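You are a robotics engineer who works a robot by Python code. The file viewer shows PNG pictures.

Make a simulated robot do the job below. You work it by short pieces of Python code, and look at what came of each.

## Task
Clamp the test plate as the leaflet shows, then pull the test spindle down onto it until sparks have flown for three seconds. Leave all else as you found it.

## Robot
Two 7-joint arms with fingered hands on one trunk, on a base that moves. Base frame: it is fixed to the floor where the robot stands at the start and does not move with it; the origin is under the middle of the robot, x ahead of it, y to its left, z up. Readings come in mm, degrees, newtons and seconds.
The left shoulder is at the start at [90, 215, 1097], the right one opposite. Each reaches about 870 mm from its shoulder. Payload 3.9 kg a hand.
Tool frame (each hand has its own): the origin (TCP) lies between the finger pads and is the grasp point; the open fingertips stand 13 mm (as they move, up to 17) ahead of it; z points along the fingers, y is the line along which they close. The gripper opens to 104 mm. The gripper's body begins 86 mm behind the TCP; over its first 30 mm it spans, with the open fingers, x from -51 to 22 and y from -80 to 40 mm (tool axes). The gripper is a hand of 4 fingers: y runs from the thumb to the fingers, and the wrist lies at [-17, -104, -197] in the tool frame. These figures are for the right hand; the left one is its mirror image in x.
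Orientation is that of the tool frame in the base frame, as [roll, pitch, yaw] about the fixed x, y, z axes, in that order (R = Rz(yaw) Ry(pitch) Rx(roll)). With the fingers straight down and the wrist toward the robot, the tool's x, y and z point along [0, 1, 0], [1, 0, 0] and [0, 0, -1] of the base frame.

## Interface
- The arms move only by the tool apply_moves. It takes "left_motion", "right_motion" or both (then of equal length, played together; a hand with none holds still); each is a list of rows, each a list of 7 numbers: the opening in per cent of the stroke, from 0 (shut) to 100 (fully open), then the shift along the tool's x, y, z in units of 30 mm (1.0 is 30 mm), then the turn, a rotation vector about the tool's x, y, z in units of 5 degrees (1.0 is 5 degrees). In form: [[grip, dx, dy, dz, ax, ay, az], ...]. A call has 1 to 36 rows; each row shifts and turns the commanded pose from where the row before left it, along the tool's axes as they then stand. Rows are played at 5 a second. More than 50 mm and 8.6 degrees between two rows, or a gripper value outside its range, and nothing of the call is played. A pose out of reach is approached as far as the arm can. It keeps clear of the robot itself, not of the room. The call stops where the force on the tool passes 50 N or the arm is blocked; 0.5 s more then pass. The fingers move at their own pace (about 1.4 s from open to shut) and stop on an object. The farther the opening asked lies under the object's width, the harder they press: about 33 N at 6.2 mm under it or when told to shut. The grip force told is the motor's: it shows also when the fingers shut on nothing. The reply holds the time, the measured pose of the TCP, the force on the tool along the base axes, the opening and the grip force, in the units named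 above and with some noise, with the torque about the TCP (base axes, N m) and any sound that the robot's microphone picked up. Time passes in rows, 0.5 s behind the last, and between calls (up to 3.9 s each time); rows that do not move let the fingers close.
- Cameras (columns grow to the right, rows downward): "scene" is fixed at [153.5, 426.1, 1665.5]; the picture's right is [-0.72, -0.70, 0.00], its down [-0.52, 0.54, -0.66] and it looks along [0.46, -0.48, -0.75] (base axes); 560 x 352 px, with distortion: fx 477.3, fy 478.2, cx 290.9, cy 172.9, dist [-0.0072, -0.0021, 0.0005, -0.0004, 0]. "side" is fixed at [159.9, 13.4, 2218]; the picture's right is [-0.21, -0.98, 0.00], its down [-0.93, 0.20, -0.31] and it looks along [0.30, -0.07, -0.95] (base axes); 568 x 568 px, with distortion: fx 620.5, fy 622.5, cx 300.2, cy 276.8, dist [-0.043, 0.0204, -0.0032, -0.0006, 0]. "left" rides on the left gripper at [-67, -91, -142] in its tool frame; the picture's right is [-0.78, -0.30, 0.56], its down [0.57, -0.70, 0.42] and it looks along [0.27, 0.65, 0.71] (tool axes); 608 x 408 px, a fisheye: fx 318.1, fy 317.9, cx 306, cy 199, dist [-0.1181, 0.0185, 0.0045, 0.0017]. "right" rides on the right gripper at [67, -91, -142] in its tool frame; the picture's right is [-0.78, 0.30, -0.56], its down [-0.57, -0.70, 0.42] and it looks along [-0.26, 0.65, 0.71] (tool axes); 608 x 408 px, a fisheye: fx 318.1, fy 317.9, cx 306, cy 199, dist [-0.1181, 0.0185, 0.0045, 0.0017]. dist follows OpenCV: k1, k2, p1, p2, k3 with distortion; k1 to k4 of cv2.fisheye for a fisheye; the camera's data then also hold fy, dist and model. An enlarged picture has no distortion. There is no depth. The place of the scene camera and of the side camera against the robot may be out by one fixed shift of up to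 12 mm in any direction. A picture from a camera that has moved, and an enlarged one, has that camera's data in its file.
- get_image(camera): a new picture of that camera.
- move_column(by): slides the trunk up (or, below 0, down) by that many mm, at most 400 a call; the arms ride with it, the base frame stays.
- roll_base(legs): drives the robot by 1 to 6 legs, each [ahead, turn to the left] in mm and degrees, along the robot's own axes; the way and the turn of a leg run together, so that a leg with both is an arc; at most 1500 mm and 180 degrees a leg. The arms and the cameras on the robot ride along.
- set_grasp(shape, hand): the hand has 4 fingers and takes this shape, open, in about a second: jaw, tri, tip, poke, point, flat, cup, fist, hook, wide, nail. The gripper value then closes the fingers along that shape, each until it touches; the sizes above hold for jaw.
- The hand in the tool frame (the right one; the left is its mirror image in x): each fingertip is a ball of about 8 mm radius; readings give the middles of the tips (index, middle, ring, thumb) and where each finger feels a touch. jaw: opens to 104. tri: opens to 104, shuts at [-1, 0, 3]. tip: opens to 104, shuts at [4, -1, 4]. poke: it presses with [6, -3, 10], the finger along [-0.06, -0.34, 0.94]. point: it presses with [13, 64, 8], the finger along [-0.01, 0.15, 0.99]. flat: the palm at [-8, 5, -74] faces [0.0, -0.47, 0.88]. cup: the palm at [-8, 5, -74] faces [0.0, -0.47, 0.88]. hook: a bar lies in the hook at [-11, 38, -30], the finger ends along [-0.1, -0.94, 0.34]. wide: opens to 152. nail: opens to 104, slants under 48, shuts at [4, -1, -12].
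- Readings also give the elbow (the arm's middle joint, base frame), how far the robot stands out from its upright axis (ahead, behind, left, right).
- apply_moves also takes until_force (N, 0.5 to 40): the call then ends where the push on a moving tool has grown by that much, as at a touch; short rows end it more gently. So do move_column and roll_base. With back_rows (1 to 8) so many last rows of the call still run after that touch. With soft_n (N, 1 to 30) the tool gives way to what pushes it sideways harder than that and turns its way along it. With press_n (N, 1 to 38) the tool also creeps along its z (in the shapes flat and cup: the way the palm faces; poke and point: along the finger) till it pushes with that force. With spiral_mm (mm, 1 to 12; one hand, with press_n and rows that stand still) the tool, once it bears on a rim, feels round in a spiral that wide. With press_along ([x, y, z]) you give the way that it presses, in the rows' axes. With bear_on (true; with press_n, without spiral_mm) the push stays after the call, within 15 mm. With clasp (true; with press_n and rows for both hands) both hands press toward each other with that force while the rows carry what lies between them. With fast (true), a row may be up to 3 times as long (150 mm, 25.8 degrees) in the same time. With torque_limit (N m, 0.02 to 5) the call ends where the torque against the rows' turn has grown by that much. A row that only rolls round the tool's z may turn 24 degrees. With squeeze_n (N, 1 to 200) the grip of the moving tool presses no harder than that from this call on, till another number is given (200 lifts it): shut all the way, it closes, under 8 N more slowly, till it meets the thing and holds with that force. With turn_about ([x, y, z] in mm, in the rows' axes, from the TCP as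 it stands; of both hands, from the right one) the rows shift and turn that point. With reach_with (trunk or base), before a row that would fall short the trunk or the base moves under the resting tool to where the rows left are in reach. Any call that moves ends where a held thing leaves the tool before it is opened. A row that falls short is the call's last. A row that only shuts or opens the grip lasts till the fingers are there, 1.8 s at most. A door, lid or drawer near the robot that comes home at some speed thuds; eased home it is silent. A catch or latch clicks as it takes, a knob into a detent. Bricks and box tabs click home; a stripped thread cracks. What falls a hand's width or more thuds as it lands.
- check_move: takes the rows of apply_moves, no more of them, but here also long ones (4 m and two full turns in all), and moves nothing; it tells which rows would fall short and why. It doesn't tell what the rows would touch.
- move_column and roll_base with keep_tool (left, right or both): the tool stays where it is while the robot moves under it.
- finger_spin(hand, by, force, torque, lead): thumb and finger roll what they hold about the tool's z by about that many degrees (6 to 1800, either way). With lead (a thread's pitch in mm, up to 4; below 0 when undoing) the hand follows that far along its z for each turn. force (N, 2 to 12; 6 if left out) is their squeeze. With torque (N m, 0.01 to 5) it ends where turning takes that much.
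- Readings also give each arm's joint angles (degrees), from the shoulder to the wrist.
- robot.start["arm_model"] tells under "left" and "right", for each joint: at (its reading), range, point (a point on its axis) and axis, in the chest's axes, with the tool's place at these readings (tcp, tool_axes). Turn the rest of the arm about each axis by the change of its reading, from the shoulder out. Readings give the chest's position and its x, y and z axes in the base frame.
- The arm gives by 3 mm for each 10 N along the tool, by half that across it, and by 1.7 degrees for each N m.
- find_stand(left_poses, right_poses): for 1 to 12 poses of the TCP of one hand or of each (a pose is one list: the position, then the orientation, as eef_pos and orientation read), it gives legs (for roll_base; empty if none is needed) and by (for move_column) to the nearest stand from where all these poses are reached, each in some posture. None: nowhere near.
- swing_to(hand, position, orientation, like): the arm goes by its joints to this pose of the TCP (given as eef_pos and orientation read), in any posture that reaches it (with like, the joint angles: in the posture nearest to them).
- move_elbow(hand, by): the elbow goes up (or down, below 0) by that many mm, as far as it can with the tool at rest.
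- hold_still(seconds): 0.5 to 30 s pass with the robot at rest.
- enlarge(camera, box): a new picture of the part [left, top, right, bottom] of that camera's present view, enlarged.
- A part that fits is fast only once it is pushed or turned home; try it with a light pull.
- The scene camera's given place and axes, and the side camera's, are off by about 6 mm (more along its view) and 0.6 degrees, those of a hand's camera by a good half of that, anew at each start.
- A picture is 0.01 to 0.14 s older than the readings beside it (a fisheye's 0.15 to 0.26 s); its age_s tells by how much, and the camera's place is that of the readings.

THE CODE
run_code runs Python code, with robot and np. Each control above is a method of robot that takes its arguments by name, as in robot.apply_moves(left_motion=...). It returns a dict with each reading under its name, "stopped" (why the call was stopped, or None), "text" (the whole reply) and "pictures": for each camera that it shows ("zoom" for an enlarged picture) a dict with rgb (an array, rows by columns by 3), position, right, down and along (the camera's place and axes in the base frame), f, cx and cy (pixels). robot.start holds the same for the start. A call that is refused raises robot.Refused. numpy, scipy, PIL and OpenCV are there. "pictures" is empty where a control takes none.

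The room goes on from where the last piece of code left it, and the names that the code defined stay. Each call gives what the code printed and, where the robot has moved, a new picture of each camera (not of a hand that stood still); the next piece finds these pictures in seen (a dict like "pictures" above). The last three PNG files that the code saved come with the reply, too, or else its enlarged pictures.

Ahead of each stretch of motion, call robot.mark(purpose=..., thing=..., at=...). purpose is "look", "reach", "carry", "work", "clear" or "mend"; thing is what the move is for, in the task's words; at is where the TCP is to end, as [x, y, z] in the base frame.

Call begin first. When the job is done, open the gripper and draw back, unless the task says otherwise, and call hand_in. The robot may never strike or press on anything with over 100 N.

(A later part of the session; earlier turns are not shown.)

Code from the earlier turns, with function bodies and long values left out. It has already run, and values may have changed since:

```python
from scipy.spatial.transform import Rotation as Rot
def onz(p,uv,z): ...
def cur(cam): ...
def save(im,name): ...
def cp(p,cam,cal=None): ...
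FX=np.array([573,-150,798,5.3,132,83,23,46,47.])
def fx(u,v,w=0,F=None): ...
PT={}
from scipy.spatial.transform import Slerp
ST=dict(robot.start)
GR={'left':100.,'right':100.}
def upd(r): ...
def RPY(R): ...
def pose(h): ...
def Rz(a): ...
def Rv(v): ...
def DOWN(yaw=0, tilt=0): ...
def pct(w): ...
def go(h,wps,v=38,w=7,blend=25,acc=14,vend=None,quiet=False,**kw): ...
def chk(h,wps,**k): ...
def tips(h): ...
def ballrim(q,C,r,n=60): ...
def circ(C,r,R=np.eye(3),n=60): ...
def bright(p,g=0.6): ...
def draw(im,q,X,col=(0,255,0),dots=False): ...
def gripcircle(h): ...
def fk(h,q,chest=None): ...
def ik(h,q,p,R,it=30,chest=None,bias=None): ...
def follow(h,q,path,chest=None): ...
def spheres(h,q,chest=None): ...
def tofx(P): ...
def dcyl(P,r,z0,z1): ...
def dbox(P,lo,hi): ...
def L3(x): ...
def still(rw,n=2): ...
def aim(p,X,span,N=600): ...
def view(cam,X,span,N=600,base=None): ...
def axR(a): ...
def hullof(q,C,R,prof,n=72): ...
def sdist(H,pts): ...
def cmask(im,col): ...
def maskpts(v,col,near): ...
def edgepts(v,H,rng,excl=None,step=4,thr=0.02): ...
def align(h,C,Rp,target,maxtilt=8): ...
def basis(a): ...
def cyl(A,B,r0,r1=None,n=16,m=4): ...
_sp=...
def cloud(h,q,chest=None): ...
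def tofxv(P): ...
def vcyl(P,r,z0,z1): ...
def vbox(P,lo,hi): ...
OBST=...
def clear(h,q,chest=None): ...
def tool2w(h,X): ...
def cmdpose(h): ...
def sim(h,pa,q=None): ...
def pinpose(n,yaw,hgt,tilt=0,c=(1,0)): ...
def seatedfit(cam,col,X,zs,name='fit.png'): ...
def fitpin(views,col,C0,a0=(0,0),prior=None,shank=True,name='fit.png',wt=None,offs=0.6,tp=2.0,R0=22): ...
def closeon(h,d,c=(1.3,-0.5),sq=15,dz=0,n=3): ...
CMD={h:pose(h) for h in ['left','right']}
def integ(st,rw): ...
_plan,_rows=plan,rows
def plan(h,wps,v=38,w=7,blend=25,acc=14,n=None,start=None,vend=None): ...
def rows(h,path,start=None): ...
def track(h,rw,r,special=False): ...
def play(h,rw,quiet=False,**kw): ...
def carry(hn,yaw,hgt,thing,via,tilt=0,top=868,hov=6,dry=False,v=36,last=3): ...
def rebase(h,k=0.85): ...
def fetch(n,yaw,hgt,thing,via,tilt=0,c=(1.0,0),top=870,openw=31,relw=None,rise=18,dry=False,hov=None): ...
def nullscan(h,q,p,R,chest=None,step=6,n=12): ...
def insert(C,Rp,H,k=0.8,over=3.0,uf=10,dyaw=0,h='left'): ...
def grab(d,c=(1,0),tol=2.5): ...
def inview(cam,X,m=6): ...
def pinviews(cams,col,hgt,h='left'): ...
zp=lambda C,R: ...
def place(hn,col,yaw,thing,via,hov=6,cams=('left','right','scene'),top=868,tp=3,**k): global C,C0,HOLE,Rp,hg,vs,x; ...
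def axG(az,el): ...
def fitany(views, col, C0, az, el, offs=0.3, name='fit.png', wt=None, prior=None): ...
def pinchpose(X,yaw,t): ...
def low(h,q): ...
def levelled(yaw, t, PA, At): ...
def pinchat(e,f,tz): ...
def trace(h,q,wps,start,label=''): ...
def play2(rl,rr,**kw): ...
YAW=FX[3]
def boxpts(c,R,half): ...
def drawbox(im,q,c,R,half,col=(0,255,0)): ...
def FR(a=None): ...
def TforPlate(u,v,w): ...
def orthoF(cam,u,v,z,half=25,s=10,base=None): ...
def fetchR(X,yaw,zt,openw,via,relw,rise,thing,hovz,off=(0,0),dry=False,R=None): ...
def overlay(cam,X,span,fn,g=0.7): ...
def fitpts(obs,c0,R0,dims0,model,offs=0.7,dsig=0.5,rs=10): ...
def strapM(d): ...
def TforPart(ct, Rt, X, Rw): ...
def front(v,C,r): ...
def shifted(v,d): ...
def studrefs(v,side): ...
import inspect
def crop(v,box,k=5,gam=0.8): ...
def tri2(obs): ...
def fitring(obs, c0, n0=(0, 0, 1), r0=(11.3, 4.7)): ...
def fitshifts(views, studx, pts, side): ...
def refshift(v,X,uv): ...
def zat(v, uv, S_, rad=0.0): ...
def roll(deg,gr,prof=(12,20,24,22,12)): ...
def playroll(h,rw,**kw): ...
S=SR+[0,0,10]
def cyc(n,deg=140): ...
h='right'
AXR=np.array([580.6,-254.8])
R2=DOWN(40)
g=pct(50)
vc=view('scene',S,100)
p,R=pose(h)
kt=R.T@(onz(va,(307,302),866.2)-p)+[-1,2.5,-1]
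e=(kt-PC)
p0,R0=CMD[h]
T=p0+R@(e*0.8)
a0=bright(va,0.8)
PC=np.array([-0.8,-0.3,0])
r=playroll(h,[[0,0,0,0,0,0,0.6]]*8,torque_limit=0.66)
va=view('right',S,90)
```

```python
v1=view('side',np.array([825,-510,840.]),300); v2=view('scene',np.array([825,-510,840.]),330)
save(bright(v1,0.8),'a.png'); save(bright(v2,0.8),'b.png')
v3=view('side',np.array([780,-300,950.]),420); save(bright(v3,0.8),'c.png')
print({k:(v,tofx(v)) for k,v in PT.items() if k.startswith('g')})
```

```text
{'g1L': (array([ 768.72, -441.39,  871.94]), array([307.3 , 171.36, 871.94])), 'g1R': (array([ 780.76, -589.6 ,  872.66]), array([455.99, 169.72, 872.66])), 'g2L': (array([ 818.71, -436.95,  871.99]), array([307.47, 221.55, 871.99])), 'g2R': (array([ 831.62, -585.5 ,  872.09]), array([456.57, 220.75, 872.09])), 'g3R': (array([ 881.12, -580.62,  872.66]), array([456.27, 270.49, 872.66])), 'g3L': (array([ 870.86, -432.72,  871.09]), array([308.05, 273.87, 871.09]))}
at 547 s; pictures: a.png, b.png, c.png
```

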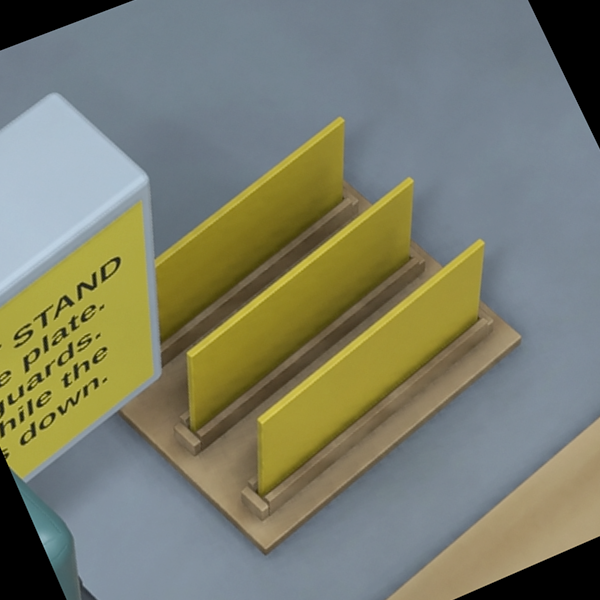

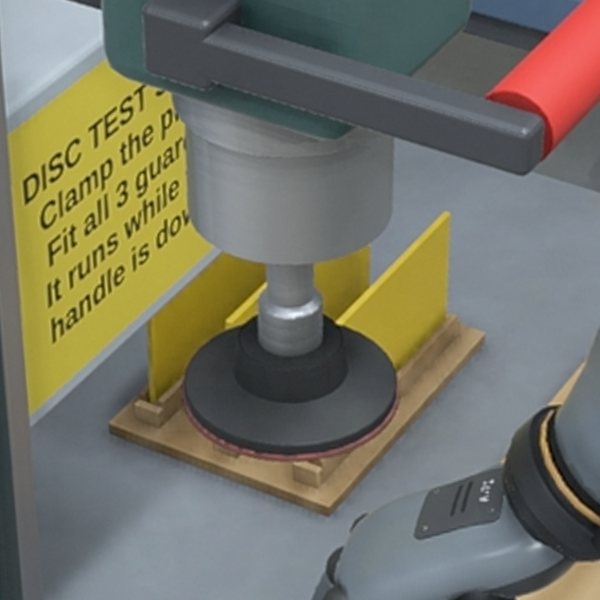

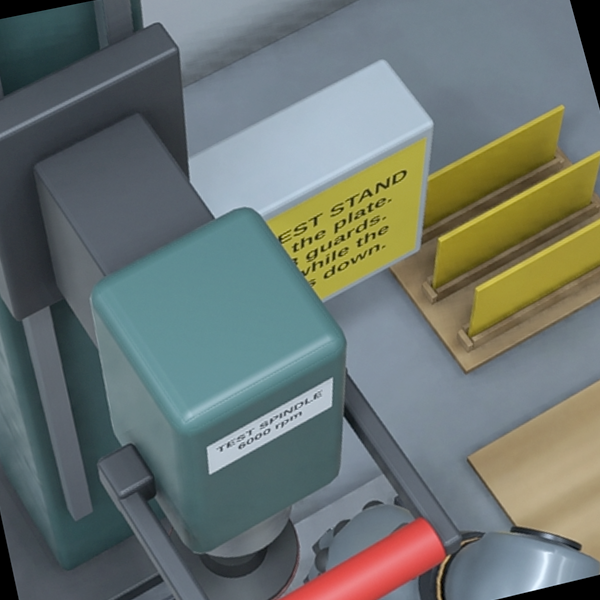

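```python
v4=view('right',np.array([780,-320,950.]),330); save(bright(v4,0.8),'a.png')
v5=view('right',fx(0,110,20),300); save(bright(v5,0.7),'b.png')
v6=view('scene',fx(0,110,40),330); save(bright(v6,0.7),'c.png')
```

```text
at 547 s; pictures: a.png, b.png, c.png
```

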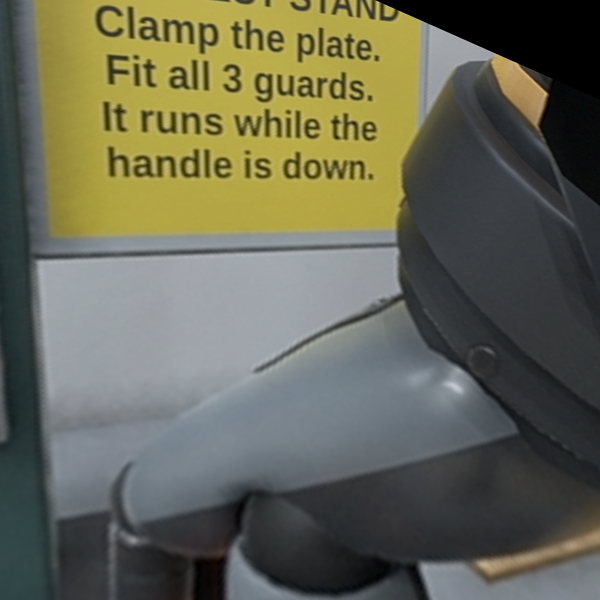

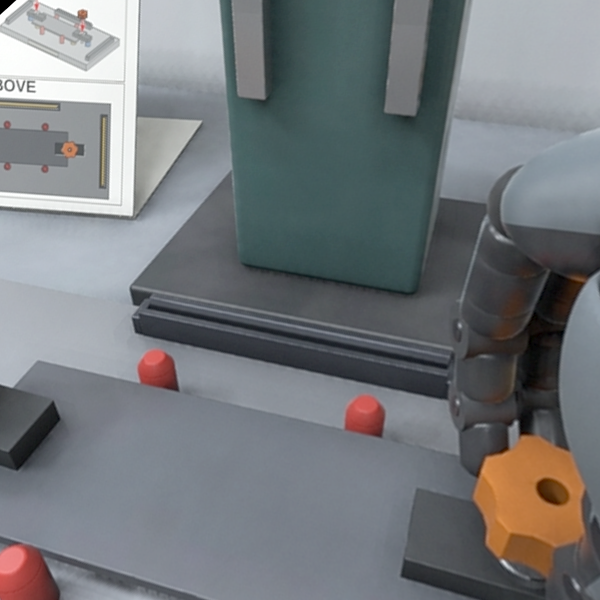

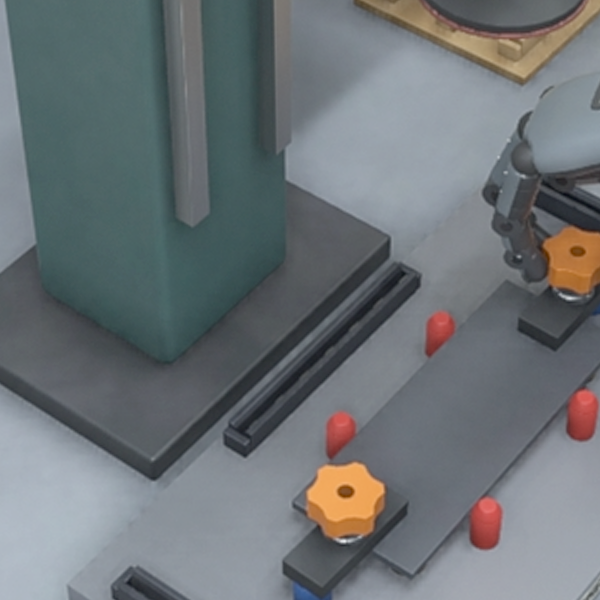

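```python
def T3(n,o):
    X,e=tri2(o); print(n,tofx(X),e); return X
T3('rail L bottom front-left',[(v5,(238,96)),(v6,(190,226))]); T3('rail R bottom',[(v5,(415,116)),(v6,(291,148))])
T3('col FL bottom',[(v5,(243,266)),(v6,(168,362))]); T3('col FR bottom',[(v5,(416,292)),(v6,(286,260))])
# sign: text anchors
T3('sign down.',[(v4,(370,176)),(v1,(105,382))]); T3('sign plate.',[(v4,(377,57)),(v1,(103,306))]); T3('sign h',[(v4,(111,177)),(v2,(54,342))])
def onv(v,uv,vv):
    a=tofx(onz(v,uv,800.)); b=tofx(onz(v,uv,900.)); t=(vv-a[1])/(b[1]-a[1]); return a+t*(b-a)
for vv in(185,195,205): print(vv,onv(v1,(160,373),vv),onv(v1,(150,181),vv),onv(v4,(200,251),vv))
ims=[orthoF('side',0,88,819,100,5),orthoF('scene',0,88,819,100,5)]
save(np.vstack([i[380:620] for i in ims]),'a.png')
ims=[orthoF('side',-180,0,819,100,5),orthoF('scene',-180,0,819,100,5),orthoF('left',-180,0,819,100,5),orthoF('scene',180,0,819,100,5)]
save(np.hstack([i[:,380:620] for i in ims]),'b.png')
```

```text
rail L bottom front-left [-42.44 149.95 909.56] [0.68, 0.68]
rail R bottom [ 40.99 147.98 908.29] [1.21, 1.21]
col FL bottom [-51.7  163.4  800.22] [1.47, 1.47]
col FR bottom [ 52.9  161.76 802.25] [0.78, 0.78]
sign down. [ 216.75  169.21 1016.56] [0.51, 0.51]
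sign plate. [ 219.94  169.89 1074.65] [0.7, 0.7]
sign h [  89.69  170.18 1015.27] [0.6, 0.6]
185 [260.16 185.   953.94] [ 262.23  185.   1108.45] [130.78 185.   979.75]
195 [268.04 195.   932.22] [ 270.15  195.   1089.37] [132.97 195.   978.79]
205 [275.92 205.   910.5 ] [ 278.07  205.   1070.29] [135.16 205.   977.83]
at 547 s; pictures: a.png, b.png
```

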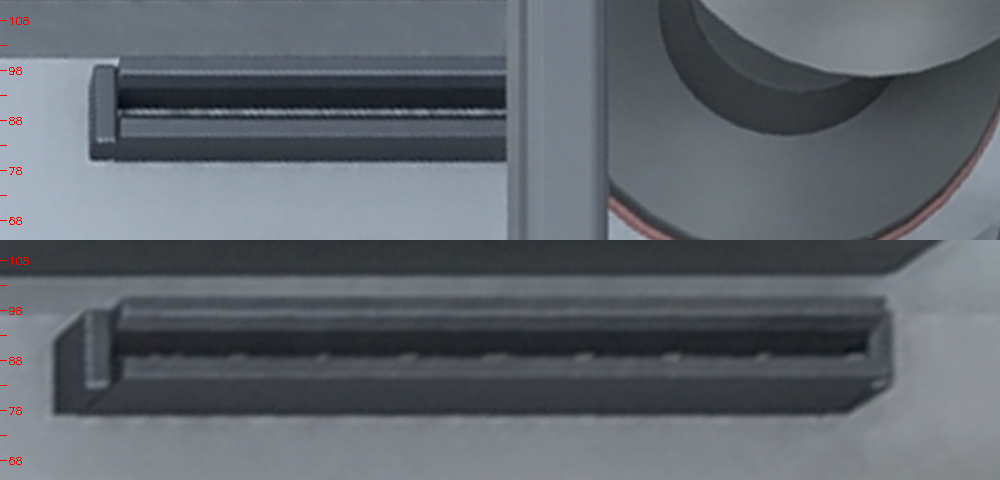

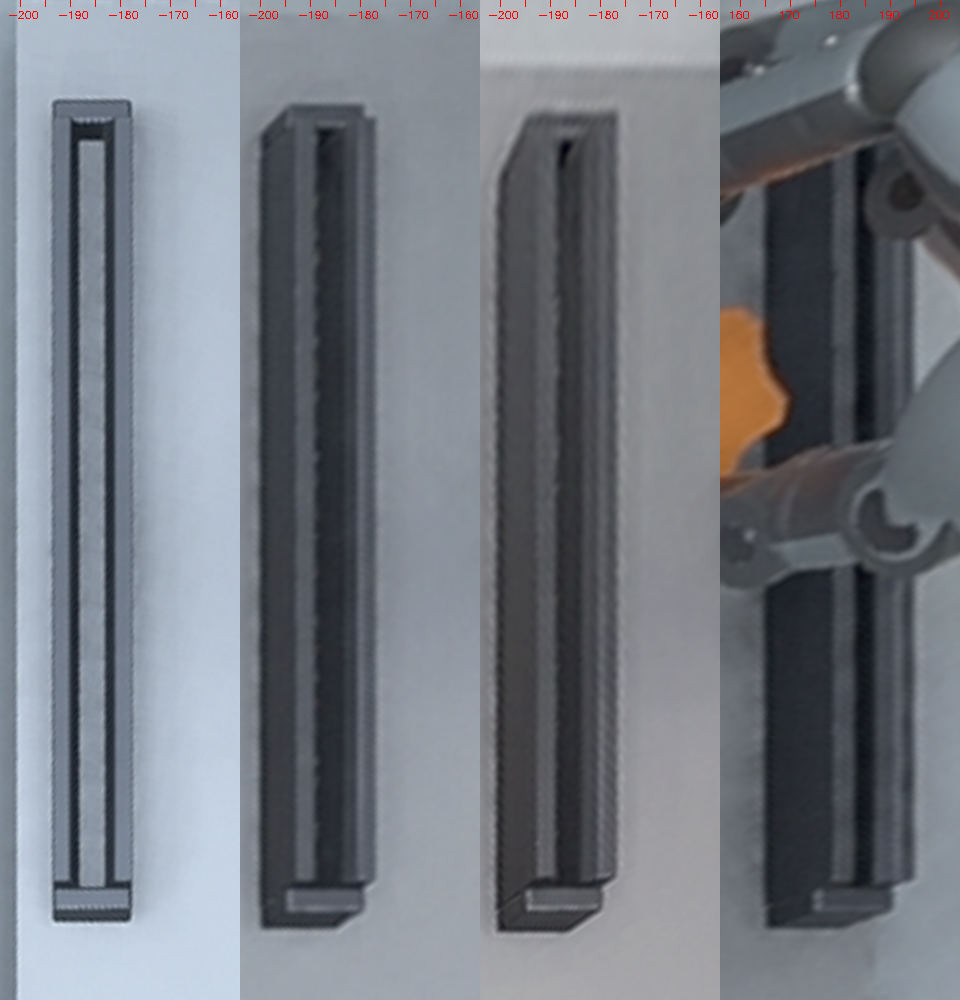

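```python
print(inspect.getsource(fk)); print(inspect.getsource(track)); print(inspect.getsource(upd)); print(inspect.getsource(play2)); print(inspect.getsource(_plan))
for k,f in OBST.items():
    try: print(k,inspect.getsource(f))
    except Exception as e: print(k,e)
print([k for k in ST if k not in('pictures','text')]); print(ST['text'][-500:])
def LEAN(yaw,lam=0): return DOWN(yaw)@Rv([0,lam,0])
print(LEAN(0,15))
P=[list(fx(382,272,864-FX[2]))+list(RPY(LEAN(YAW))), list(fx(-185.7,0,900-FX[2]))+list(RPY(LEAN(YAW-90))), list(fx(185.7,0,900-FX[2]))+list(RPY(LEAN(YAW+90)))]
print(robot.find_stand(right_poses=[[float(x) for x in q] for q in P])['text'])
```

```text
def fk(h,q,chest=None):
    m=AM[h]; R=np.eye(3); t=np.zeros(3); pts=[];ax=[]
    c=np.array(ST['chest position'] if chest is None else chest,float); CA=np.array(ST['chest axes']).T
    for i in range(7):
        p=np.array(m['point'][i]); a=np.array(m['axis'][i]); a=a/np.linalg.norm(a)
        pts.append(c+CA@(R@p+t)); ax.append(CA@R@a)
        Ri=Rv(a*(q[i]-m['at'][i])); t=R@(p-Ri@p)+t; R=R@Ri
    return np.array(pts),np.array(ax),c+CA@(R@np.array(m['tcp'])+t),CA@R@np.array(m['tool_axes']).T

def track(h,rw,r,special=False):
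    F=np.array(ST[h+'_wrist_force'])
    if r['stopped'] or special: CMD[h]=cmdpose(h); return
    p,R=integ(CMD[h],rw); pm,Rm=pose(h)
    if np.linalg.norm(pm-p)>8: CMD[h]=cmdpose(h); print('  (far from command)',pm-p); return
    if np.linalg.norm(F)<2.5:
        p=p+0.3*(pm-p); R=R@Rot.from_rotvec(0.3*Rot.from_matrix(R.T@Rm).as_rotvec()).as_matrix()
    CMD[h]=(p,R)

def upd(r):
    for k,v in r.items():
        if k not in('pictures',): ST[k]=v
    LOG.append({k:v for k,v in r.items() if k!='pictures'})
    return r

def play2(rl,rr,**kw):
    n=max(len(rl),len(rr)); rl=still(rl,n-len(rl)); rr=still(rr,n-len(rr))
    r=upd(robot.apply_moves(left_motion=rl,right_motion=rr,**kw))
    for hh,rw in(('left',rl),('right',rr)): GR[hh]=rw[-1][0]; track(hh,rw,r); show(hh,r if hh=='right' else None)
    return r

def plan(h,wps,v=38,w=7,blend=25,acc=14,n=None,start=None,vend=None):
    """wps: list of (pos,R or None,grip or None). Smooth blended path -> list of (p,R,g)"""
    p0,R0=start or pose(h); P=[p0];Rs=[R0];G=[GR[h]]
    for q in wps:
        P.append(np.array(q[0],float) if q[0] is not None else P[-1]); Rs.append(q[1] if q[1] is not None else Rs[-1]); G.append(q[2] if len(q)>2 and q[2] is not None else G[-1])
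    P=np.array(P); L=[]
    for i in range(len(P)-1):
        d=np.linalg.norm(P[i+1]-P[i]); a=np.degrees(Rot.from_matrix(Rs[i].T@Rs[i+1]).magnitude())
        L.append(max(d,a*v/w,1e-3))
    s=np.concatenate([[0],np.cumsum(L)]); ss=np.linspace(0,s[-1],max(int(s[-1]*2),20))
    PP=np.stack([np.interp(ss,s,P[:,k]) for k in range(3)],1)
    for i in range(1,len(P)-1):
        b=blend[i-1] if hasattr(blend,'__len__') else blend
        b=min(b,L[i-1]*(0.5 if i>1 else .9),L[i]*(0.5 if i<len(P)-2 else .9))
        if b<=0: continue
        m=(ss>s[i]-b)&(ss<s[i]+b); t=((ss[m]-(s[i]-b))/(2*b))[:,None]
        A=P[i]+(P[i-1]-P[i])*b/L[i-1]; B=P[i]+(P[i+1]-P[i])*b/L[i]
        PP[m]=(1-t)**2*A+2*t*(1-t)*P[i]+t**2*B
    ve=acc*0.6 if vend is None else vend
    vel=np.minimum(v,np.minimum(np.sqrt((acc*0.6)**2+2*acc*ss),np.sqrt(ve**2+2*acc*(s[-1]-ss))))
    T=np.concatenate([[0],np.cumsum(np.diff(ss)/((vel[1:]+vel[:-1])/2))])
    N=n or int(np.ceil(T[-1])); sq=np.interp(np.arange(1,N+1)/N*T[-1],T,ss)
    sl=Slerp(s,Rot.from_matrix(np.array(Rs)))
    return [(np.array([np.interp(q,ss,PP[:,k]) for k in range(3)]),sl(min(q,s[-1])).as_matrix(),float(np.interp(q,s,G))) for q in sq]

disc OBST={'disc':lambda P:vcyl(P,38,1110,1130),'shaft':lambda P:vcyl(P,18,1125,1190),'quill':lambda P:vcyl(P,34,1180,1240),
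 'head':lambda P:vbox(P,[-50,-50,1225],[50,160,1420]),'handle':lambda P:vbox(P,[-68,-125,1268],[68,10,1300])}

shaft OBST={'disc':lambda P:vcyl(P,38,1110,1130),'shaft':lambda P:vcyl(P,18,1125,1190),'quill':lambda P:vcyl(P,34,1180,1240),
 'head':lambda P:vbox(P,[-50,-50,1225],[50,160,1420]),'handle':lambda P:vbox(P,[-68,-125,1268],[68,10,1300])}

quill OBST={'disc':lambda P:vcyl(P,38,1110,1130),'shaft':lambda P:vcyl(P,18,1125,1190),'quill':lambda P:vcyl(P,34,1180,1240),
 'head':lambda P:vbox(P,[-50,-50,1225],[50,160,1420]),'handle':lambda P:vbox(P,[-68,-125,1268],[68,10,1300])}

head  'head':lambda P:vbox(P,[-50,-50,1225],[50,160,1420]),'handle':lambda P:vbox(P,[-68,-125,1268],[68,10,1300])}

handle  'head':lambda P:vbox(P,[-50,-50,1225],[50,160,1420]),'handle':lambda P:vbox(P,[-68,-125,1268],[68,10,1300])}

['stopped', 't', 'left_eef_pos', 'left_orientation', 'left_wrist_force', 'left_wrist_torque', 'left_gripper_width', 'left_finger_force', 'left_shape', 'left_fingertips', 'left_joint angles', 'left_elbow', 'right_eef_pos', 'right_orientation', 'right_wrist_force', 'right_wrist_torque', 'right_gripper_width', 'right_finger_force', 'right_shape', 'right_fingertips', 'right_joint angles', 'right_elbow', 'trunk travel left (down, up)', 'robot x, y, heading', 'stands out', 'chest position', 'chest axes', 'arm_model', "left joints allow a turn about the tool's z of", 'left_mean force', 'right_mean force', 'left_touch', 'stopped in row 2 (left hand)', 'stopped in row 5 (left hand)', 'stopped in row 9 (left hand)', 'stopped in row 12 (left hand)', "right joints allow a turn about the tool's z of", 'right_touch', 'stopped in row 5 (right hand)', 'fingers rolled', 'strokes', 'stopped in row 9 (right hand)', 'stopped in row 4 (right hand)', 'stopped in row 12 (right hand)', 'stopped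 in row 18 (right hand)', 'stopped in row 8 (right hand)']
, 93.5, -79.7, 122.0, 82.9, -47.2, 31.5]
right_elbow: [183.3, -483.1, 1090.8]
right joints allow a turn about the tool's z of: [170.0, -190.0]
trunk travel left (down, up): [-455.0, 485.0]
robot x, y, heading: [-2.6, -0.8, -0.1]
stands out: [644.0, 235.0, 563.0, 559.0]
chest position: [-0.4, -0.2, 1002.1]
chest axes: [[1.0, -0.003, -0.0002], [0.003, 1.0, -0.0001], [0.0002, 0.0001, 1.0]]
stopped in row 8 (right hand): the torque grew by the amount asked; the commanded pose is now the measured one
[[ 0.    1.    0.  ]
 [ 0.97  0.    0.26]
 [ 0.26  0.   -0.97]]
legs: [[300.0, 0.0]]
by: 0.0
at 547 s; pictures: scene, side
```

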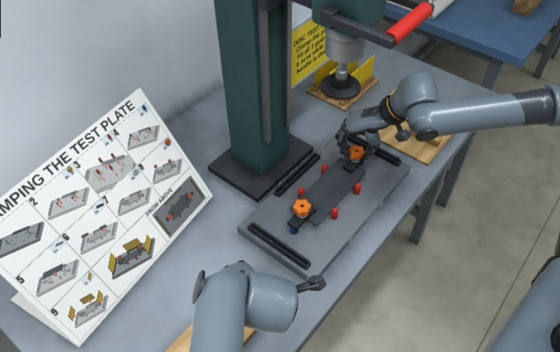

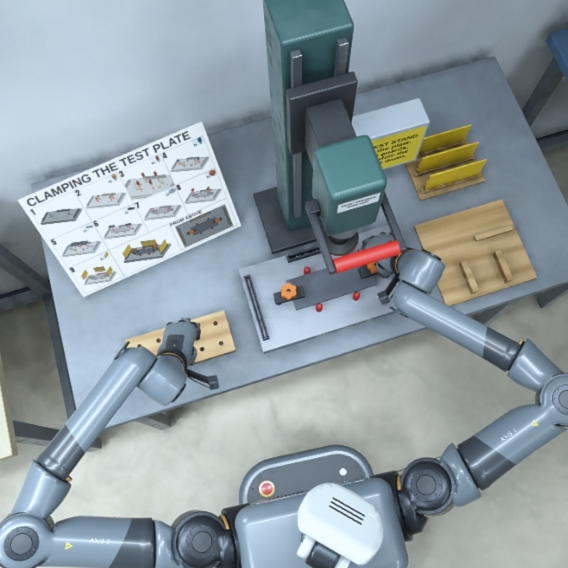

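```python
OBST['sign']=lambda P:vbox(P,[55,167,978],[250,235,1140]); OBST['column']=lambda P:vbox(P,[-55,148,780],[55,280,1700])
cs=cp(cur('side'),'side'); cc=cp(cur('scene'),'scene')
LF={}
for n,a,b in(('LR',(242,226),(213,193)),('LL',(84,296),(80,347)),('TR',(202,121),(137,88))):
    LF[n],e=tri2([(cs,a),(cc,b)]); print(n,LF[n],e)
nl=np.cross(LF['LL']-LF['LR'],LF['TR']-LF['LR']); nl/=np.linalg.norm(nl); nl*=np.sign(nl[2]); print('leaflet normal',nl)
GV={1:170.5,2:221.1,3:272.0}; GU=382.0; GTOP=872.0; GH=84.4
def gpose(cu,cv,top,rot,off,lam,dep):
    """tool pose for a guard with top-edge centre (cu,cv,top), turned by rot; grip off along the guard (right +), lean lam"""
    Rg=Rz(YAW+rot); return fx(cu,cv,top-dep-FX[2])+Rg@np.array([0,-off,0]),LEAN(YAW+rot,lam)
def seqs(ob=45,lb=17,ol=-22,ll=-25):
    S_={}
    S_['back']=[gpose(GU,GV[1],t,0,ob,lb,6) for t in(905,872,900)]+[gpose(GU-10,125,915,0,ob,lb,6),gpose(200,95,916,0,ob,lb,6),gpose(0,92.3,914,0,ob,lb,6),gpose(0,92.3,889,0,ob,lb,6),gpose(0,92.3,915,0,ob,lb,6),gpose(200,85,915,0,ob,lb,6)]
    S_['left']=[gpose(GU,150,915,0,ol,ll,9)]+[gpose(GU,GV[2],t,0,ol,ll,9) for t in(905,872,900)]+[gpose(GU-10,110,935,10,ol,ll,9),gpose(230,0,960,60,ol,ll,9),gpose(100,-25,962,90,ol,ll,9),gpose(-100,-20,962,90,ol,ll,9),gpose(-185.7,0,945,90,ol,ll,9),gpose(-185.7,0,889,90,ol,ll,9),gpose(-185.7,0,915,90,ol,ll,9),gpose(0,-25,915,70,ol,ll,9),gpose(250,20,915,30,ol,ll,9)]
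    S_['right']=[gpose(GU,150,915,0,ol,ll,9)]+[gpose(GU,GV[3],t,0,ol,ll,9) for t in(905,872,900)]+[gpose(GU-10,120,915,10,ol,ll,9),gpose(280,20,916,65,ol,ll,9),gpose(185.7,0,914,90,ol,ll,9),gpose(185.7,0,889,90,ol,ll,9)]
    return S_
def dense(start,wps,n=6):
    out=[]; a=start
    for b in wps:
        sl=Slerp([0,1],Rot.from_matrix([a[1],b[1]]))
        out.append([(a[0]+(b[0]-a[0])*t,sl(t).as_matrix()) for t in np.arange(1,n+1)/n]); a=b
    return out
from scipy.spatial import cKDTree
for d_ in(175,):
    ch=[d_,0,1002]; LC=np.vstack(list(cloud('left',ST['left_joint angles'],ch).values())); tl=cKDTree(LC)
    ftl=tips('left')+[d_,0,0]; print('left to leaflet',((LC-LF['LR'])@nl).min(),((ftl+[22,0,10]-LF['LR'])@nl).min())
    S_=seqs(); a=S_['back'][0]; st=pose('right')
    q=follow('right',ST['right_joint angles'],sum(dense(st,[(a[0]-[d_,0,0],a[1])],12),[]))[-1][0]; st=a
    for n,wps in S_.items():
        print(n)
        for seg in dense(st,wps):
            o=follow('right',q,seg,chest=ch); q=o[-1][0]
            print('  ',tofx(seg[-1][0]).round(),q.round(),round(max(e for _,e in o),1),min(clear('right',qq,ch) for qq,_ in o),round(min(tl.query(np.vstack(list(cloud('right',qq,ch).values())))[0].min() for qq,_ in o)),fk('right',q,ch)[0][3].round())
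        st=wps[-1]
```

```text
LR [770.8   29.73 795.82] [1.51, 1.51]
LL [676.64 438.92 778.97] [1.97, 1.97]
TR [ 928.93   67.49 1038.85] [1.84, 1.84]
leaflet normal [-0.81 -0.16  0.56]
left to leaflet 91.76398106559935 81.38709506498803
back
   [427. 171. 899.] [ 77.  91. -76.  61. 130. -64. -19.] 0.0 (158, 'cam', 'sign') 572 [ 369. -482. 1081.]
   [427. 171. 866.] [ 74.  91. -77.  62. 132. -60. -21.] 0.0 (158, 'cam', 'sign') 572 [ 370. -484. 1073.]
   [427. 171. 894.] [ 77.  91. -76.  61. 131. -63. -19.] 0.0 (158, 'cam', 'sign') 572 [ 369. -482. 1080.]
   [417. 125. 909.] [ 76. 103. -77.  75. 132. -61. -16.] 0.0 (160, 'cam', 'sign') 578 [ 315. -494. 1096.]
   [245.  95. 910.] [ 77. 118. -74. 119. 117. -46.  15.] 0.0 (19, 'hand', 'sign') 478 [ 239. -491. 1116.]
   [ 45.  92. 908.] [ 76. 107. -67. 143.  84. -47.  64.] 0.0 (5, 'hand', 'column') 279 [ 296. -493. 1106.]
   [ 45.  92. 883.] [ 73. 106. -69. 143.  78. -44.  67.] 0.0 (5, 'hand', 'column') 276 [ 299. -494. 1101.]
   [ 45.  92. 909.] [ 76. 107. -67. 143.  84. -47.  64.] 0.0 (5, 'hand', 'column') 276 [ 296. -493. 1106.]
   [245.  85. 909.] [ 76. 120. -74. 121. 118. -46.  15.] 0.0 (15, 'hand', 'sign') 312 [ 229. -489. 1118.]
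left
   [360. 150. 906.] [ 70. 107. -72. 113.  67. -54.  24.] 0.0 (26, 'hand', 'sign') 477 [ 295. -496. 1098.]
   [360. 221. 896.] [ 72.  92. -72.  98.  65. -57.  21.] 0.0 (16, 'cam', 'sign') 479 [ 365. -485. 1073.]
   [360. 221. 863.] [ 69.  91. -74.  99.  61. -53.  24.] 0.0 (16, 'cam', 'sign') 485 [ 365. -487. 1065.]
   [360. 221. 891.] [ 71.  92. -72.  98.  64. -56.  21.] 0.0 (16, 'cam', 'sign') 485 [ 365. -486. 1072.]
   [350. 106. 926.] [ 70. 119. -71. 122.  78. -48.  10.] 0.0 (35, 'hand', 'sign') 482 [ 239. -489. 1119.]
   [219. -19. 951.] [ 92. 143. -75. 140. 134. -56. -61.] 0.0 (48, 'hand', 'sign') 425 [ 117. -455. 1098.]
   [100. -47. 953.] [100. 137. -73. 144. 150. -64. -77.] 11.4 (70, 'hand', 'disc') 322 [ 144. -472. 1092.]
   [-100.  -42.  953.] [ 19. 137.  29. 144. 164. -30. -52.] 67.8 (-10, 'hand', 'disc') 120 [ 225. -411. 1223.]
   [-186.  -22.  936.] [-12. 147.  57. 144. 138. -17. -23.] 30.0 (12, 'wrist', 'disc') 38 [ 298. -362. 1251.]
   [-186.  -22.  880.] [-31. 147.  55. 144.  81. -14.  16.] 52.8 (10, 'wrist', 'disc') 30 [ 352. -372. 1224.]
   [-186.  -22.  906.] [-40. 142.  70. 144.  94. -24.   4.] 50.5 (11, 'wrist', 'disc') 35 [ 359. -395. 1202.]
   [ -8. -46. 906.] [-58.  84.  82. 144. 107. -50. -21.] 181.4 (-10, 'wrist', 'disc') 73 [ 154. -499. 1046.]
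   [231.   9. 906.] [-66.  83.  73. 144.  80. -53.  -4.] 164.9 (104, 'hand', 'disc') 393 [ 143. -496. 1051.]
right
   [360. 150. 906.] [-66. 116.  62. 105.  70. -51.  24.] 0.0 (30, 'hand', 'sign') 433 [ 293. -485. 1112.]
   [360. 272. 896.] [-66. 146.  49.  72.  93. -38.  16.] 0.1 (-25, 'cam', 'sign') 480 [ 416. -401. 1137.]
   [360. 272. 863.] [-66. 147.  44.  73.  92. -33.  21.] 13.3 (-25, 'cam', 'sign') 486 [ 417. -401. 1135.]
   [360. 272. 891.] [-66. 147.  48.  72.  94. -37.  17.] 10.5 (-25, 'cam', 'sign') 485 [ 417. -400. 1137.]
   [350. 116. 906.] [-45. 105.  45. 114.  73. -51.  10.] 0.0 (-5, 'cam', 'sign') 483 [ 250. -501. 1085.]
   [271.   0. 907.] [-39.  76.  59. 126. 114. -72. -62.] 0.0 (47, 'hand', 'sign') 479 [ 162. -503.  980.]
   [186. -22. 905.] [-34.  78.  56. 130. 128. -79. -76.] 0.0 (145, 'hand', 'sign') 400 [ 178. -506.  979.]
   [186. -22. 880.] [-36.  76.  53. 132. 125. -76. -78.] 0.0 (157, 'hand', 'disc') 401 [ 172. -504.  974.]
at 547 s; pictures: none, as the robot has not moved
```

```python
def cloud(h,q,chest=None):
    pts,ax,t,R=fk(h,q,chest); m=1 if h=='right' else -1
    W=pts[5]; E=pts[4]+ax[4]*((W-pts[4])@ax[4]); a=(E-W)/np.linalg.norm(E-W)
    return {'wrist':np.vstack([cyl(W-a*38,W+a*25,39),cyl(W-a*43,W-a*42,30,m=1),cyl(W,pts[6]+(pts[6]-W)*.5,38)]),
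       'fore':np.vstack([cyl(pts[4],E,44,34,m=12),E+_sp*34,circ(W+a*96,24,basis(a),16),cyl(pts[3],pts[4],50,m=3),pts[3]+_sp*60]),
       'cam':t+R@np.array([67*m,-91,-148])+_sp*21,
       'hand':np.vstack([t+R@(np.array(c)*[m,1,1])+_sp*r for c,r in [((-14,-30,-112),40),((-14,0,-85),38),((0,24,-55),24),((-27,24,-55),24)]])}
def run(q,st,wps,ch):
    tl=cKDTree(np.vstack(list(cloud('left',ST['left_joint angles'],ch).values())))
    for seg in dense(st,wps):
        o=follow('right',q,seg,chest=ch); q=o[-1][0]
        print('  ',tofx(seg[-1][0]).round(),q.round(),round(max(e for _,e in o),1),min(clear('right',qq,ch) for qq,_ in o),round(min(tl.query(np.vstack(list(cloud('right',qq,ch).values())))[0].min() for qq,_ in o)),fk('right',q,ch)[0][3].round())
    return q,wps[-1]
ol,ll=-30,-35; p0,R0=pose('right')
w1=[(p0+[0,0,28],R0)]+[gpose(GU-30,110,912,0,ol,ll,11)]+[gpose(GU,GV[1],t,0,ol,ll,11) for t in(905,872,900)]+[gpose(GU-20,90,935,12,ol,ll,11),gpose(230,0,960,60,ol,ll,11),gpose(100,-15,962,90,ol,ll,11),gpose(-100,-10,962,90,ol,ll,11),gpose(-185.7,0,945,90,ol,ll,11),gpose(-185.7,0,889,90,ol,ll,11),gpose(-185.7,0,920,90,ol,ll,11),gpose(0,-25,920,60,0,-15,11)]
q,st=run(ST['right_joint angles'],(p0,R0),w1,[0,0,1002])
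for d_,ob,lb in((195,45,17),):
    a=gpose(GU,GV[2],915,0,ob,lb,6)
    q1,st1=run(q,st,[(a[0]-[d_,0,0],a[1])],[0,0,1002]); print('roll',d_)
    w2=[gpose(GU,GV[2],t,0,ob,lb,6) for t in(905,872,900)]+[gpose(GU-20,125,915,0,ob,lb,6),gpose(200,92,916,0,ob,lb,6),gpose(0,92.3,914,0,ob,lb,6),gpose(0,92.3,889,0,ob,lb,6),gpose(0,92.3,915,0,ob,lb,6),gpose(200,85,915,0,ob,lb,6)]
    w2+=[gpose(GU,150,915,0,0,0,8)]+[gpose(GU,GV[3],t,0,0,0,8) for t in(905,872,900)]+[gpose(GU-10,120,915,10,0,0,8),gpose(280,20,916,65,0,0,8),gpose(185.7,0,914,90,0,0,8),gpose(185.7,0,889,90,0,0,8)]
    run(q1,a,w2,[d_,0,1002])
```

```text
[103.  -1. 889.] [ 84.  94. -78. 121.  87. -50.  30.] 0.0 (92, 'cam', 'disc') 338 [ 182. -482. 1097.]
   [322. 110. 901.] [ 84.  79. -86.  88.  55. -59.  25.] 0.0 (29, 'hand', 'sign') 358 [ 253. -452. 1075.]
   [352. 171. 894.] [ 84.  64. -87.  62.  61. -53.  14.] 0.0 (17, 'hand', 'sign') 464 [ 307. -407. 1058.]
   [352. 171. 861.] [ 82.  64. -88.  63.  59. -50.  17.] 0.0 (17, 'hand', 'sign') 473 [ 307. -409. 1045.]
   [352. 171. 889.] [ 84.  64. -87.  63.  61. -52.  14.] 0.0 (17, 'hand', 'sign') 473 [ 307. -407. 1056.]
   [333.  84. 924.] [ 84.  89. -84.  95.  62. -51.  11.] 0.0 (24, 'hand', 'sign') 474 [ 208. -474. 1088.]
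   [215. -26. 949.] [ 88. 114. -80. 122. 112. -41. -52.] 0.0 (70, 'hand', 'sign') 454 [  85. -493. 1112.]
   [100. -45. 951.] [ 93. 107. -78. 122. 136. -49. -81.] 0.0 (85, 'hand', 'disc') 353 [ 116. -491. 1115.]
   [-100.  -40.  951.] [100.  85. -80. 134.  99. -37. -32.] 0.0 (40, 'wrist', 'disc') 166 [ 223. -453. 1127.]
   [-186.  -30.  934.] [101.  69. -84. 130.  80. -36. -12.] 0.0 (48, 'wrist', 'disc') 90 [ 288. -402. 1127.]
   [-186.  -30.  878.] [ 94.  67. -88. 131.  66. -33.  -6.] 0.0 (63, 'wrist', 'disc') 82 [ 299. -404. 1099.]
   [-186.  -30.  909.] [ 99.  68. -86. 130.  74. -34.  -9.] 0.0 (67, 'wrist', 'disc') 83 [ 293. -403. 1116.]
   [  0. -25. 909.] [ 98.  89. -86. 127. 101. -45. -11.] 0.0 (30, 'wrist', 'disc') 114 [ 204. -465. 1121.]
   [409.  27. 909.] [ 87.  83. -87.  49. 135. -66. -22.] 0.0 (70, 'hand', 'disc') 340 [ 235. -460. 1089.]
roll 195
   [427. 221. 899.] [ 86.  83. -87.  49. 135. -65. -22.] 0.0 (140, 'cam', 'sign') 542 [ 429. -461. 1086.]
   [427. 221. 866.] [ 82.  83. -87.  50. 137. -61. -24.] 0.0 (140, 'cam', 'sign') 543 [ 429. -464. 1076.]
   [427. 221. 894.] [ 85.  83. -87.  49. 135. -64. -23.] 0.0 (140, 'cam', 'sign') 543 [ 429. -462. 1084.]
   [407. 125. 909.] [ 88. 108. -90.  83. 133. -59. -15.] 0.0 (141, 'cam', 'sign') 560 [ 310. -494. 1106.]
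   [245.  92. 910.] [ 88. 123. -85. 124. 116. -47.  15.] 0.0 (31, 'hand', 'sign') 476 [ 235. -490. 1109.]
   [ 45.  92. 908.] [ 86. 111. -77. 144.  84. -46.  65.] 25.4 (8, 'hand', 'column') 293 [ 295. -493. 1112.]
   [ 45.  92. 883.] [ 77. 110. -74. 144.  78. -43.  67.] 32.8 (9, 'hand', 'column') 294 [ 298. -494. 1108.]
   [ 45.  92. 909.] [ 74. 111. -64. 144.  86. -46.  65.] 31.4 (7, 'hand', 'column') 292 [ 295. -493. 1112.]
   [245.  85. 909.] [ 75. 124. -73. 124. 120. -45.  13.] 5.4 (24, 'cam', 'disc') 314 [ 229. -483. 1123.]
   [382. 150. 907.] [ 73. 109. -73.  99. 107. -51.   2.] 0.0 (35, 'hand', 'sign') 490 [ 303. -495. 1105.]
   [382. 272. 897.] [ 77.  83. -72.  70. 101. -56.  -2.] 0.0 (44, 'cam', 'sign') 546 [ 428. -466. 1070.]
   [382. 272. 864.] [ 74.  83. -73.  71. 101. -52.  -1.] 0.0 (44, 'cam', 'sign') 546 [ 427. -468. 1061.]
   [382. 272. 892.] [ 77.  83. -72.  70. 101. -56.  -1.] 0.0 (44, 'cam', 'sign') 546 [ 428. -466. 1068.]
   [372. 120. 907.] [ 71. 114. -71. 101. 117. -52. -13.] 0.0 (46, 'cam', 'sign') 565 [ 280. -493. 1112.]
   [280.  20. 908.] [ 76. 120. -72. 108. 145. -76. -68.] 0.0 (77, 'hand', 'sign') 508 [ 249. -488. 1119.]
   [186.   0. 906.] [ 79. 116. -70. 119. 148. -82. -76.] 0.0 (94, 'hand', 'sign') 412 [ 267. -491. 1117.]
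   [186.   0. 881.] [ 78. 116. -72. 120. 147. -79. -78.] 0.0 (112, 'wrist', 'sign') 413 [ 269. -492. 1115.]
at 547 s; pictures: none, as the robot has not moved
```

```python
ol,ll=-20,-33
w1=[(p0+[0,0,28],R0)]+[gpose(GU-20,110,912,0,ol,ll,11)]+[gpose(GU,GV[1],t,0,ol,ll,11) for t in(905,872,900)]+[gpose(GU-10,90,935,12,ol,ll,11),gpose(230,-10,960,60,ol,ll,11),gpose(100,-30,962,90,ol,ll,11),gpose(-100,-28,962,90,ol,ll,11),gpose(-185.7,0,945,90,ol,ll,11),gpose(-185.7,0,889,90,ol,ll,11),gpose(-185.7,0,920,90,ol,ll,11),gpose(-90,-45,912,80,ol,ll,11),gpose(90,-45,912,55,0,-15,11)]
q,st=run(ST['right_joint angles'],(p0,R0),w1,[0,0,1002])
for d_,ob,lb in((160,42,16),(172,45,17)):
    a=gpose(GU,GV[2],915,0,ob,lb,6)
    q1,st1=run(q,st,[(a[0]-[d_,0,0],a[1])],[0,0,1002]); print('roll',d_)
    w2=[gpose(GU,GV[2],t,0,ob,lb,6) for t in(905,872,900)]+[gpose(GU-20,125,915,0,ob,lb,6),gpose(200,92,916,0,ob,lb,6),gpose(0,92.3,914,0,ob,lb,6),gpose(0,92.3,889,0,ob,lb,6),gpose(0,92.3,915,0,ob,lb,6),gpose(200,85,915,0,ob,lb,6)]
    w2+=[gpose(GU,150,915,0,0,0,8)]+[gpose(GU,GV[3],t,0,0,0,8) for t in(905,872,900)]
    run(q1,a,w2,[d_,0,1002])
```

```text
[103.  -1. 889.] [ 84.  94. -78. 121.  87. -50.  30.] 0.0 (92, 'cam', 'disc') 338 [ 182. -482. 1097.]
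   [342. 110. 901.] [ 83.  79. -86.  85.  59. -56.  21.] 0.0 (42, 'hand', 'sign') 362 [ 251. -453. 1075.]
   [362. 171. 894.] [ 84.  64. -86.  60.  65. -52.  11.] 0.0 (30, 'hand', 'sign') 471 [ 308. -406. 1057.]
   [362. 171. 861.] [ 82.  63. -87.  60.  62. -49.  14.] 0.0 (30, 'hand', 'sign') 471 [ 308. -408. 1045.]
   [362. 171. 889.] [ 84.  64. -86.  60.  64. -51.  11.] 0.0 (30, 'hand', 'sign') 471 [ 308. -406. 1055.]
   [352.  86. 924.] [ 83.  88. -83.  91.  68. -49.   6.] 0.0 (35, 'hand', 'sign') 491 [ 210. -474. 1087.]
   [220. -27. 949.] [ 87. 113. -78. 120. 115. -43. -53.] 0.0 (74, 'hand', 'sign') 464 [  89. -493. 1113.]
   [100. -50. 951.] [ 91. 107. -76. 121. 137. -51. -80.] 0.0 (85, 'hand', 'disc') 352 [ 117. -491. 1115.]
   [-100.  -48.  951.] [ 98.  85. -78. 134. 102. -39. -33.] 0.0 (41, 'wrist', 'disc') 163 [ 223. -454. 1126.]
   [-186.  -20.  934.] [100.  67. -82. 126.  86. -37. -16.] 0.0 (46, 'wrist', 'disc') 91 [ 294. -397. 1124.]
   [-186.  -20.  878.] [ 95.  65. -87. 127.  72. -33. -10.] 0.0 (51, 'wrist', 'disc') 81 [ 304. -398. 1099.]
   [-186.  -20.  909.] [ 98.  66. -85. 127.  80. -35. -14.] 0.0 (54, 'wrist', 'disc') 81 [ 298. -398. 1115.]
   [-93. -65. 901.] [ 95.  87. -86. 143.  72. -36.  -5.] 0.0 (58, 'wrist', 'disc') 99 [ 217. -462. 1112.]
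   [ 90. -45. 901.] [ 95. 102. -86. 128. 106. -45. -21.] 0.0 (78, 'hand', 'disc') 197 [ 143. -487. 1114.]
   [409.  62. 909.] [ 87.  68. -83.  25. 132. -72. -28.] 0.0 (107, 'hand', 'sign') 411 [ 296. -415. 1074.]
roll 160
   [424. 221. 899.] [ 86.  69. -84.  27. 133. -71. -27.] 0.0 (134, 'cam', 'sign') 485 [ 452. -420. 1071.]
   [424. 221. 866.] [ 83.  70. -84.  31. 135. -66. -28.] 0.0 (134, 'cam', 'sign') 491 [ 446. -428. 1060.]
   [424. 221. 894.] [ 86.  69. -84.  28. 133. -70. -27.] 0.0 (134, 'cam', 'sign') 491 [ 450. -422. 1070.]
   [404. 125. 909.] [ 90. 101. -92.  76. 132. -58. -15.] 0.0 (136, 'cam', 'sign') 525 [ 309. -489. 1105.]
   [242.  92. 910.] [ 93. 116. -90. 119. 112. -47.  18.] 0.0 (31, 'hand', 'sign') 473 [ 235. -494. 1108.]
   [ 42.  92. 908.] [ 93. 103. -86. 140.  82. -47.  65.] 0.0 (9, 'hand', 'column') 275 [ 297. -489. 1113.]
   [ 42.  92. 883.] [ 90. 103. -88. 141.  76. -44.  68.] 0.0 (9, 'hand', 'column') 272 [ 300. -490. 1108.]
   [ 42.  92. 909.] [ 94. 104. -85. 140.  82. -47.  65.] 0.0 (9, 'hand', 'column') 272 [ 297. -489. 1113.]
   [242.  85. 909.] [ 93. 117. -90. 120. 112. -47.  18.] 0.0 (22, 'cam', 'disc') 308 [ 228. -494. 1108.]
   [382. 150. 907.] [ 91. 102. -91.  92. 107. -51.   1.] 0.0 (33, 'hand', 'sign') 489 [ 303. -490. 1106.]
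   [382. 272. 897.] [ 89.  73. -88.  54. 112. -54.  -9.] 0.0 (44, 'cam', 'sign') 504 [ 436. -431. 1085.]
   [382. 272. 864.] [ 86.  73. -89.  56. 112. -50.  -9.] 0.0 (44, 'cam', 'sign') 505 [ 435. -435. 1074.]
   [382. 272. 892.] [ 89.  73. -88.  54. 112. -54.  -9.] 0.0 (44, 'cam', 'sign') 505 [ 436. -432. 1083.]
   [411.  50. 909.] [ 87.  73. -85.  33. 134. -70. -26.] 0.0 (113, 'hand', 'sign') 411 [ 275. -433. 1079.]
roll 172
   [427. 221. 899.] [ 86.  74. -85.  34. 135. -69. -26.] 0.0 (140, 'cam', 'sign') 506 [ 445. -436. 1076.]
   [427. 221. 866.] [ 82.  74. -85.  37. 137. -65. -27.] 0.0 (140, 'cam', 'sign') 509 [ 442. -441. 1064.]
   [427. 221. 894.] [ 85.  74. -85.  35. 135. -68. -26.] 0.0 (140, 'cam', 'sign') 509 [ 444. -437. 1074.]
   [407. 125. 909.] [ 89. 103. -91.  77. 133. -59. -16.] 0.0 (141, 'cam', 'sign') 536 [ 311. -491. 1105.]
   [245.  92. 910.] [ 91. 118. -88. 120. 114. -47.  16.] 0.0 (31, 'hand', 'sign') 478 [ 236. -493. 1108.]
   [ 45.  92. 908.] [ 91. 106. -83. 142.  83. -46.  64.] 0.0 (10, 'hand', 'column') 279 [ 295. -492. 1111.]
   [ 45.  92. 883.] [ 88. 106. -85. 143.  77. -43.  67.] 0.0 (10, 'hand', 'column') 276 [ 298. -493. 1107.]
   [ 45.  92. 909.] [ 91. 106. -83. 142.  84. -47.  64.] 0.0 (10, 'hand', 'column') 277 [ 295. -492. 1111.]
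   [245.  85. 909.] [ 91. 119. -88. 121. 115. -47.  16.] 0.0 (23, 'cam', 'disc') 312 [ 229. -493. 1108.]
   [382. 150. 907.] [ 89. 105. -89.  94. 106. -51.   1.] 0.0 (35, 'hand', 'sign') 492 [ 303. -492. 1106.]
   [382. 272. 897.] [ 88.  77. -87.  60. 110. -54.  -6.] 0.0 (44, 'cam', 'sign') 519 [ 432. -443. 1086.]
   [382. 272. 864.] [ 85.  77. -88.  61. 110. -50.  -6.] 0.0 (44, 'cam', 'sign') 520 [ 432. -446. 1076.]
   [382. 272. 892.] [ 88.  77. -87.  60. 110. -53.  -6.] 0.0 (44, 'cam', 'sign') 520 [ 432. -444. 1085.]
at 547 s; pictures: none, as the robot has not moved
```

```python
h='right'
p0,R0=pose(h); CMD[h]=(p0,R0@Rv([0,0,1.07])); R0=CMD[h][1]
g1=pct(46); g=pct(22); GR[h]=g1
Th,Rg=gpose(GU,GV[1],908,0,ol,ll,11); Th=Th+Rg@np.array([0,2.5,0])
a=gpose(GU-35,100,917,4,ol,-24,11)
pa=plan(h,[(p0+[0,0,30],R0,g1),(a[0],a[1],g),(Th+[0,0,6],Rg,g),(Th,Rg,g)],v=34,w=7,acc=8,blend=[7,30,6],vend=4); print(len(pa),sim(h,pa))
rw=[[g1,0,0,0,0,0,0]]+rows(h,pa); txt=robot.check_move(right_motion=rw)['text']; print(txt[:100])
assert 'every row' in txt
robot.mark(purpose='reach',thing='guard',at=L3(Th+[0,0,-36]))
r=play(h,still(rw,2),squeeze_n=200)
X=fx(GU-20,GV[1],880-FX[2])
va=view('right',X,190); vb=view('side',X,190); vc=view('scene',X,190)
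save(bright(va,0.8),'a.png'); save(bright(vb,0.8),'b.png'); save(bright(vc,0.8),'c.png')
```

```text
14 ('clear', (30, 'hand', 'sign'), 'ikerr', np.float64(0.0), 'q', array([ 85.,  63., -87.,  58.,  65., -52.,  10.]))
every row is in reach
right fingertips at the last pose, as now bent (base frame): [[795.0, -488.0, 
right t 551.0 pos [ 775.3 -495.3  896. ] rpy [-179.7   32.7   95.4] F [ 0.4 -0.2  0. ] w 21.3 gf 0.0 | stop None
    left_mean force: [0.7, -0.04, -0.13]
    right_mean force: [0.18, 0.12, -0.07]
    right_fingertips: [[8.2, 19.3, 3.7], [-10.7, 18.6, 3.7], [-30.0, -7.1, -53.3], [-0.5, -18.9, 3.5]]
    right joints allow a turn about the tool's z of: [70.0, -20.0]
    meas-cmd [-0.05  0.29 -0.7 ]
at 551 s; pictures: scene, right, side, a.png, b.png, c.png
```

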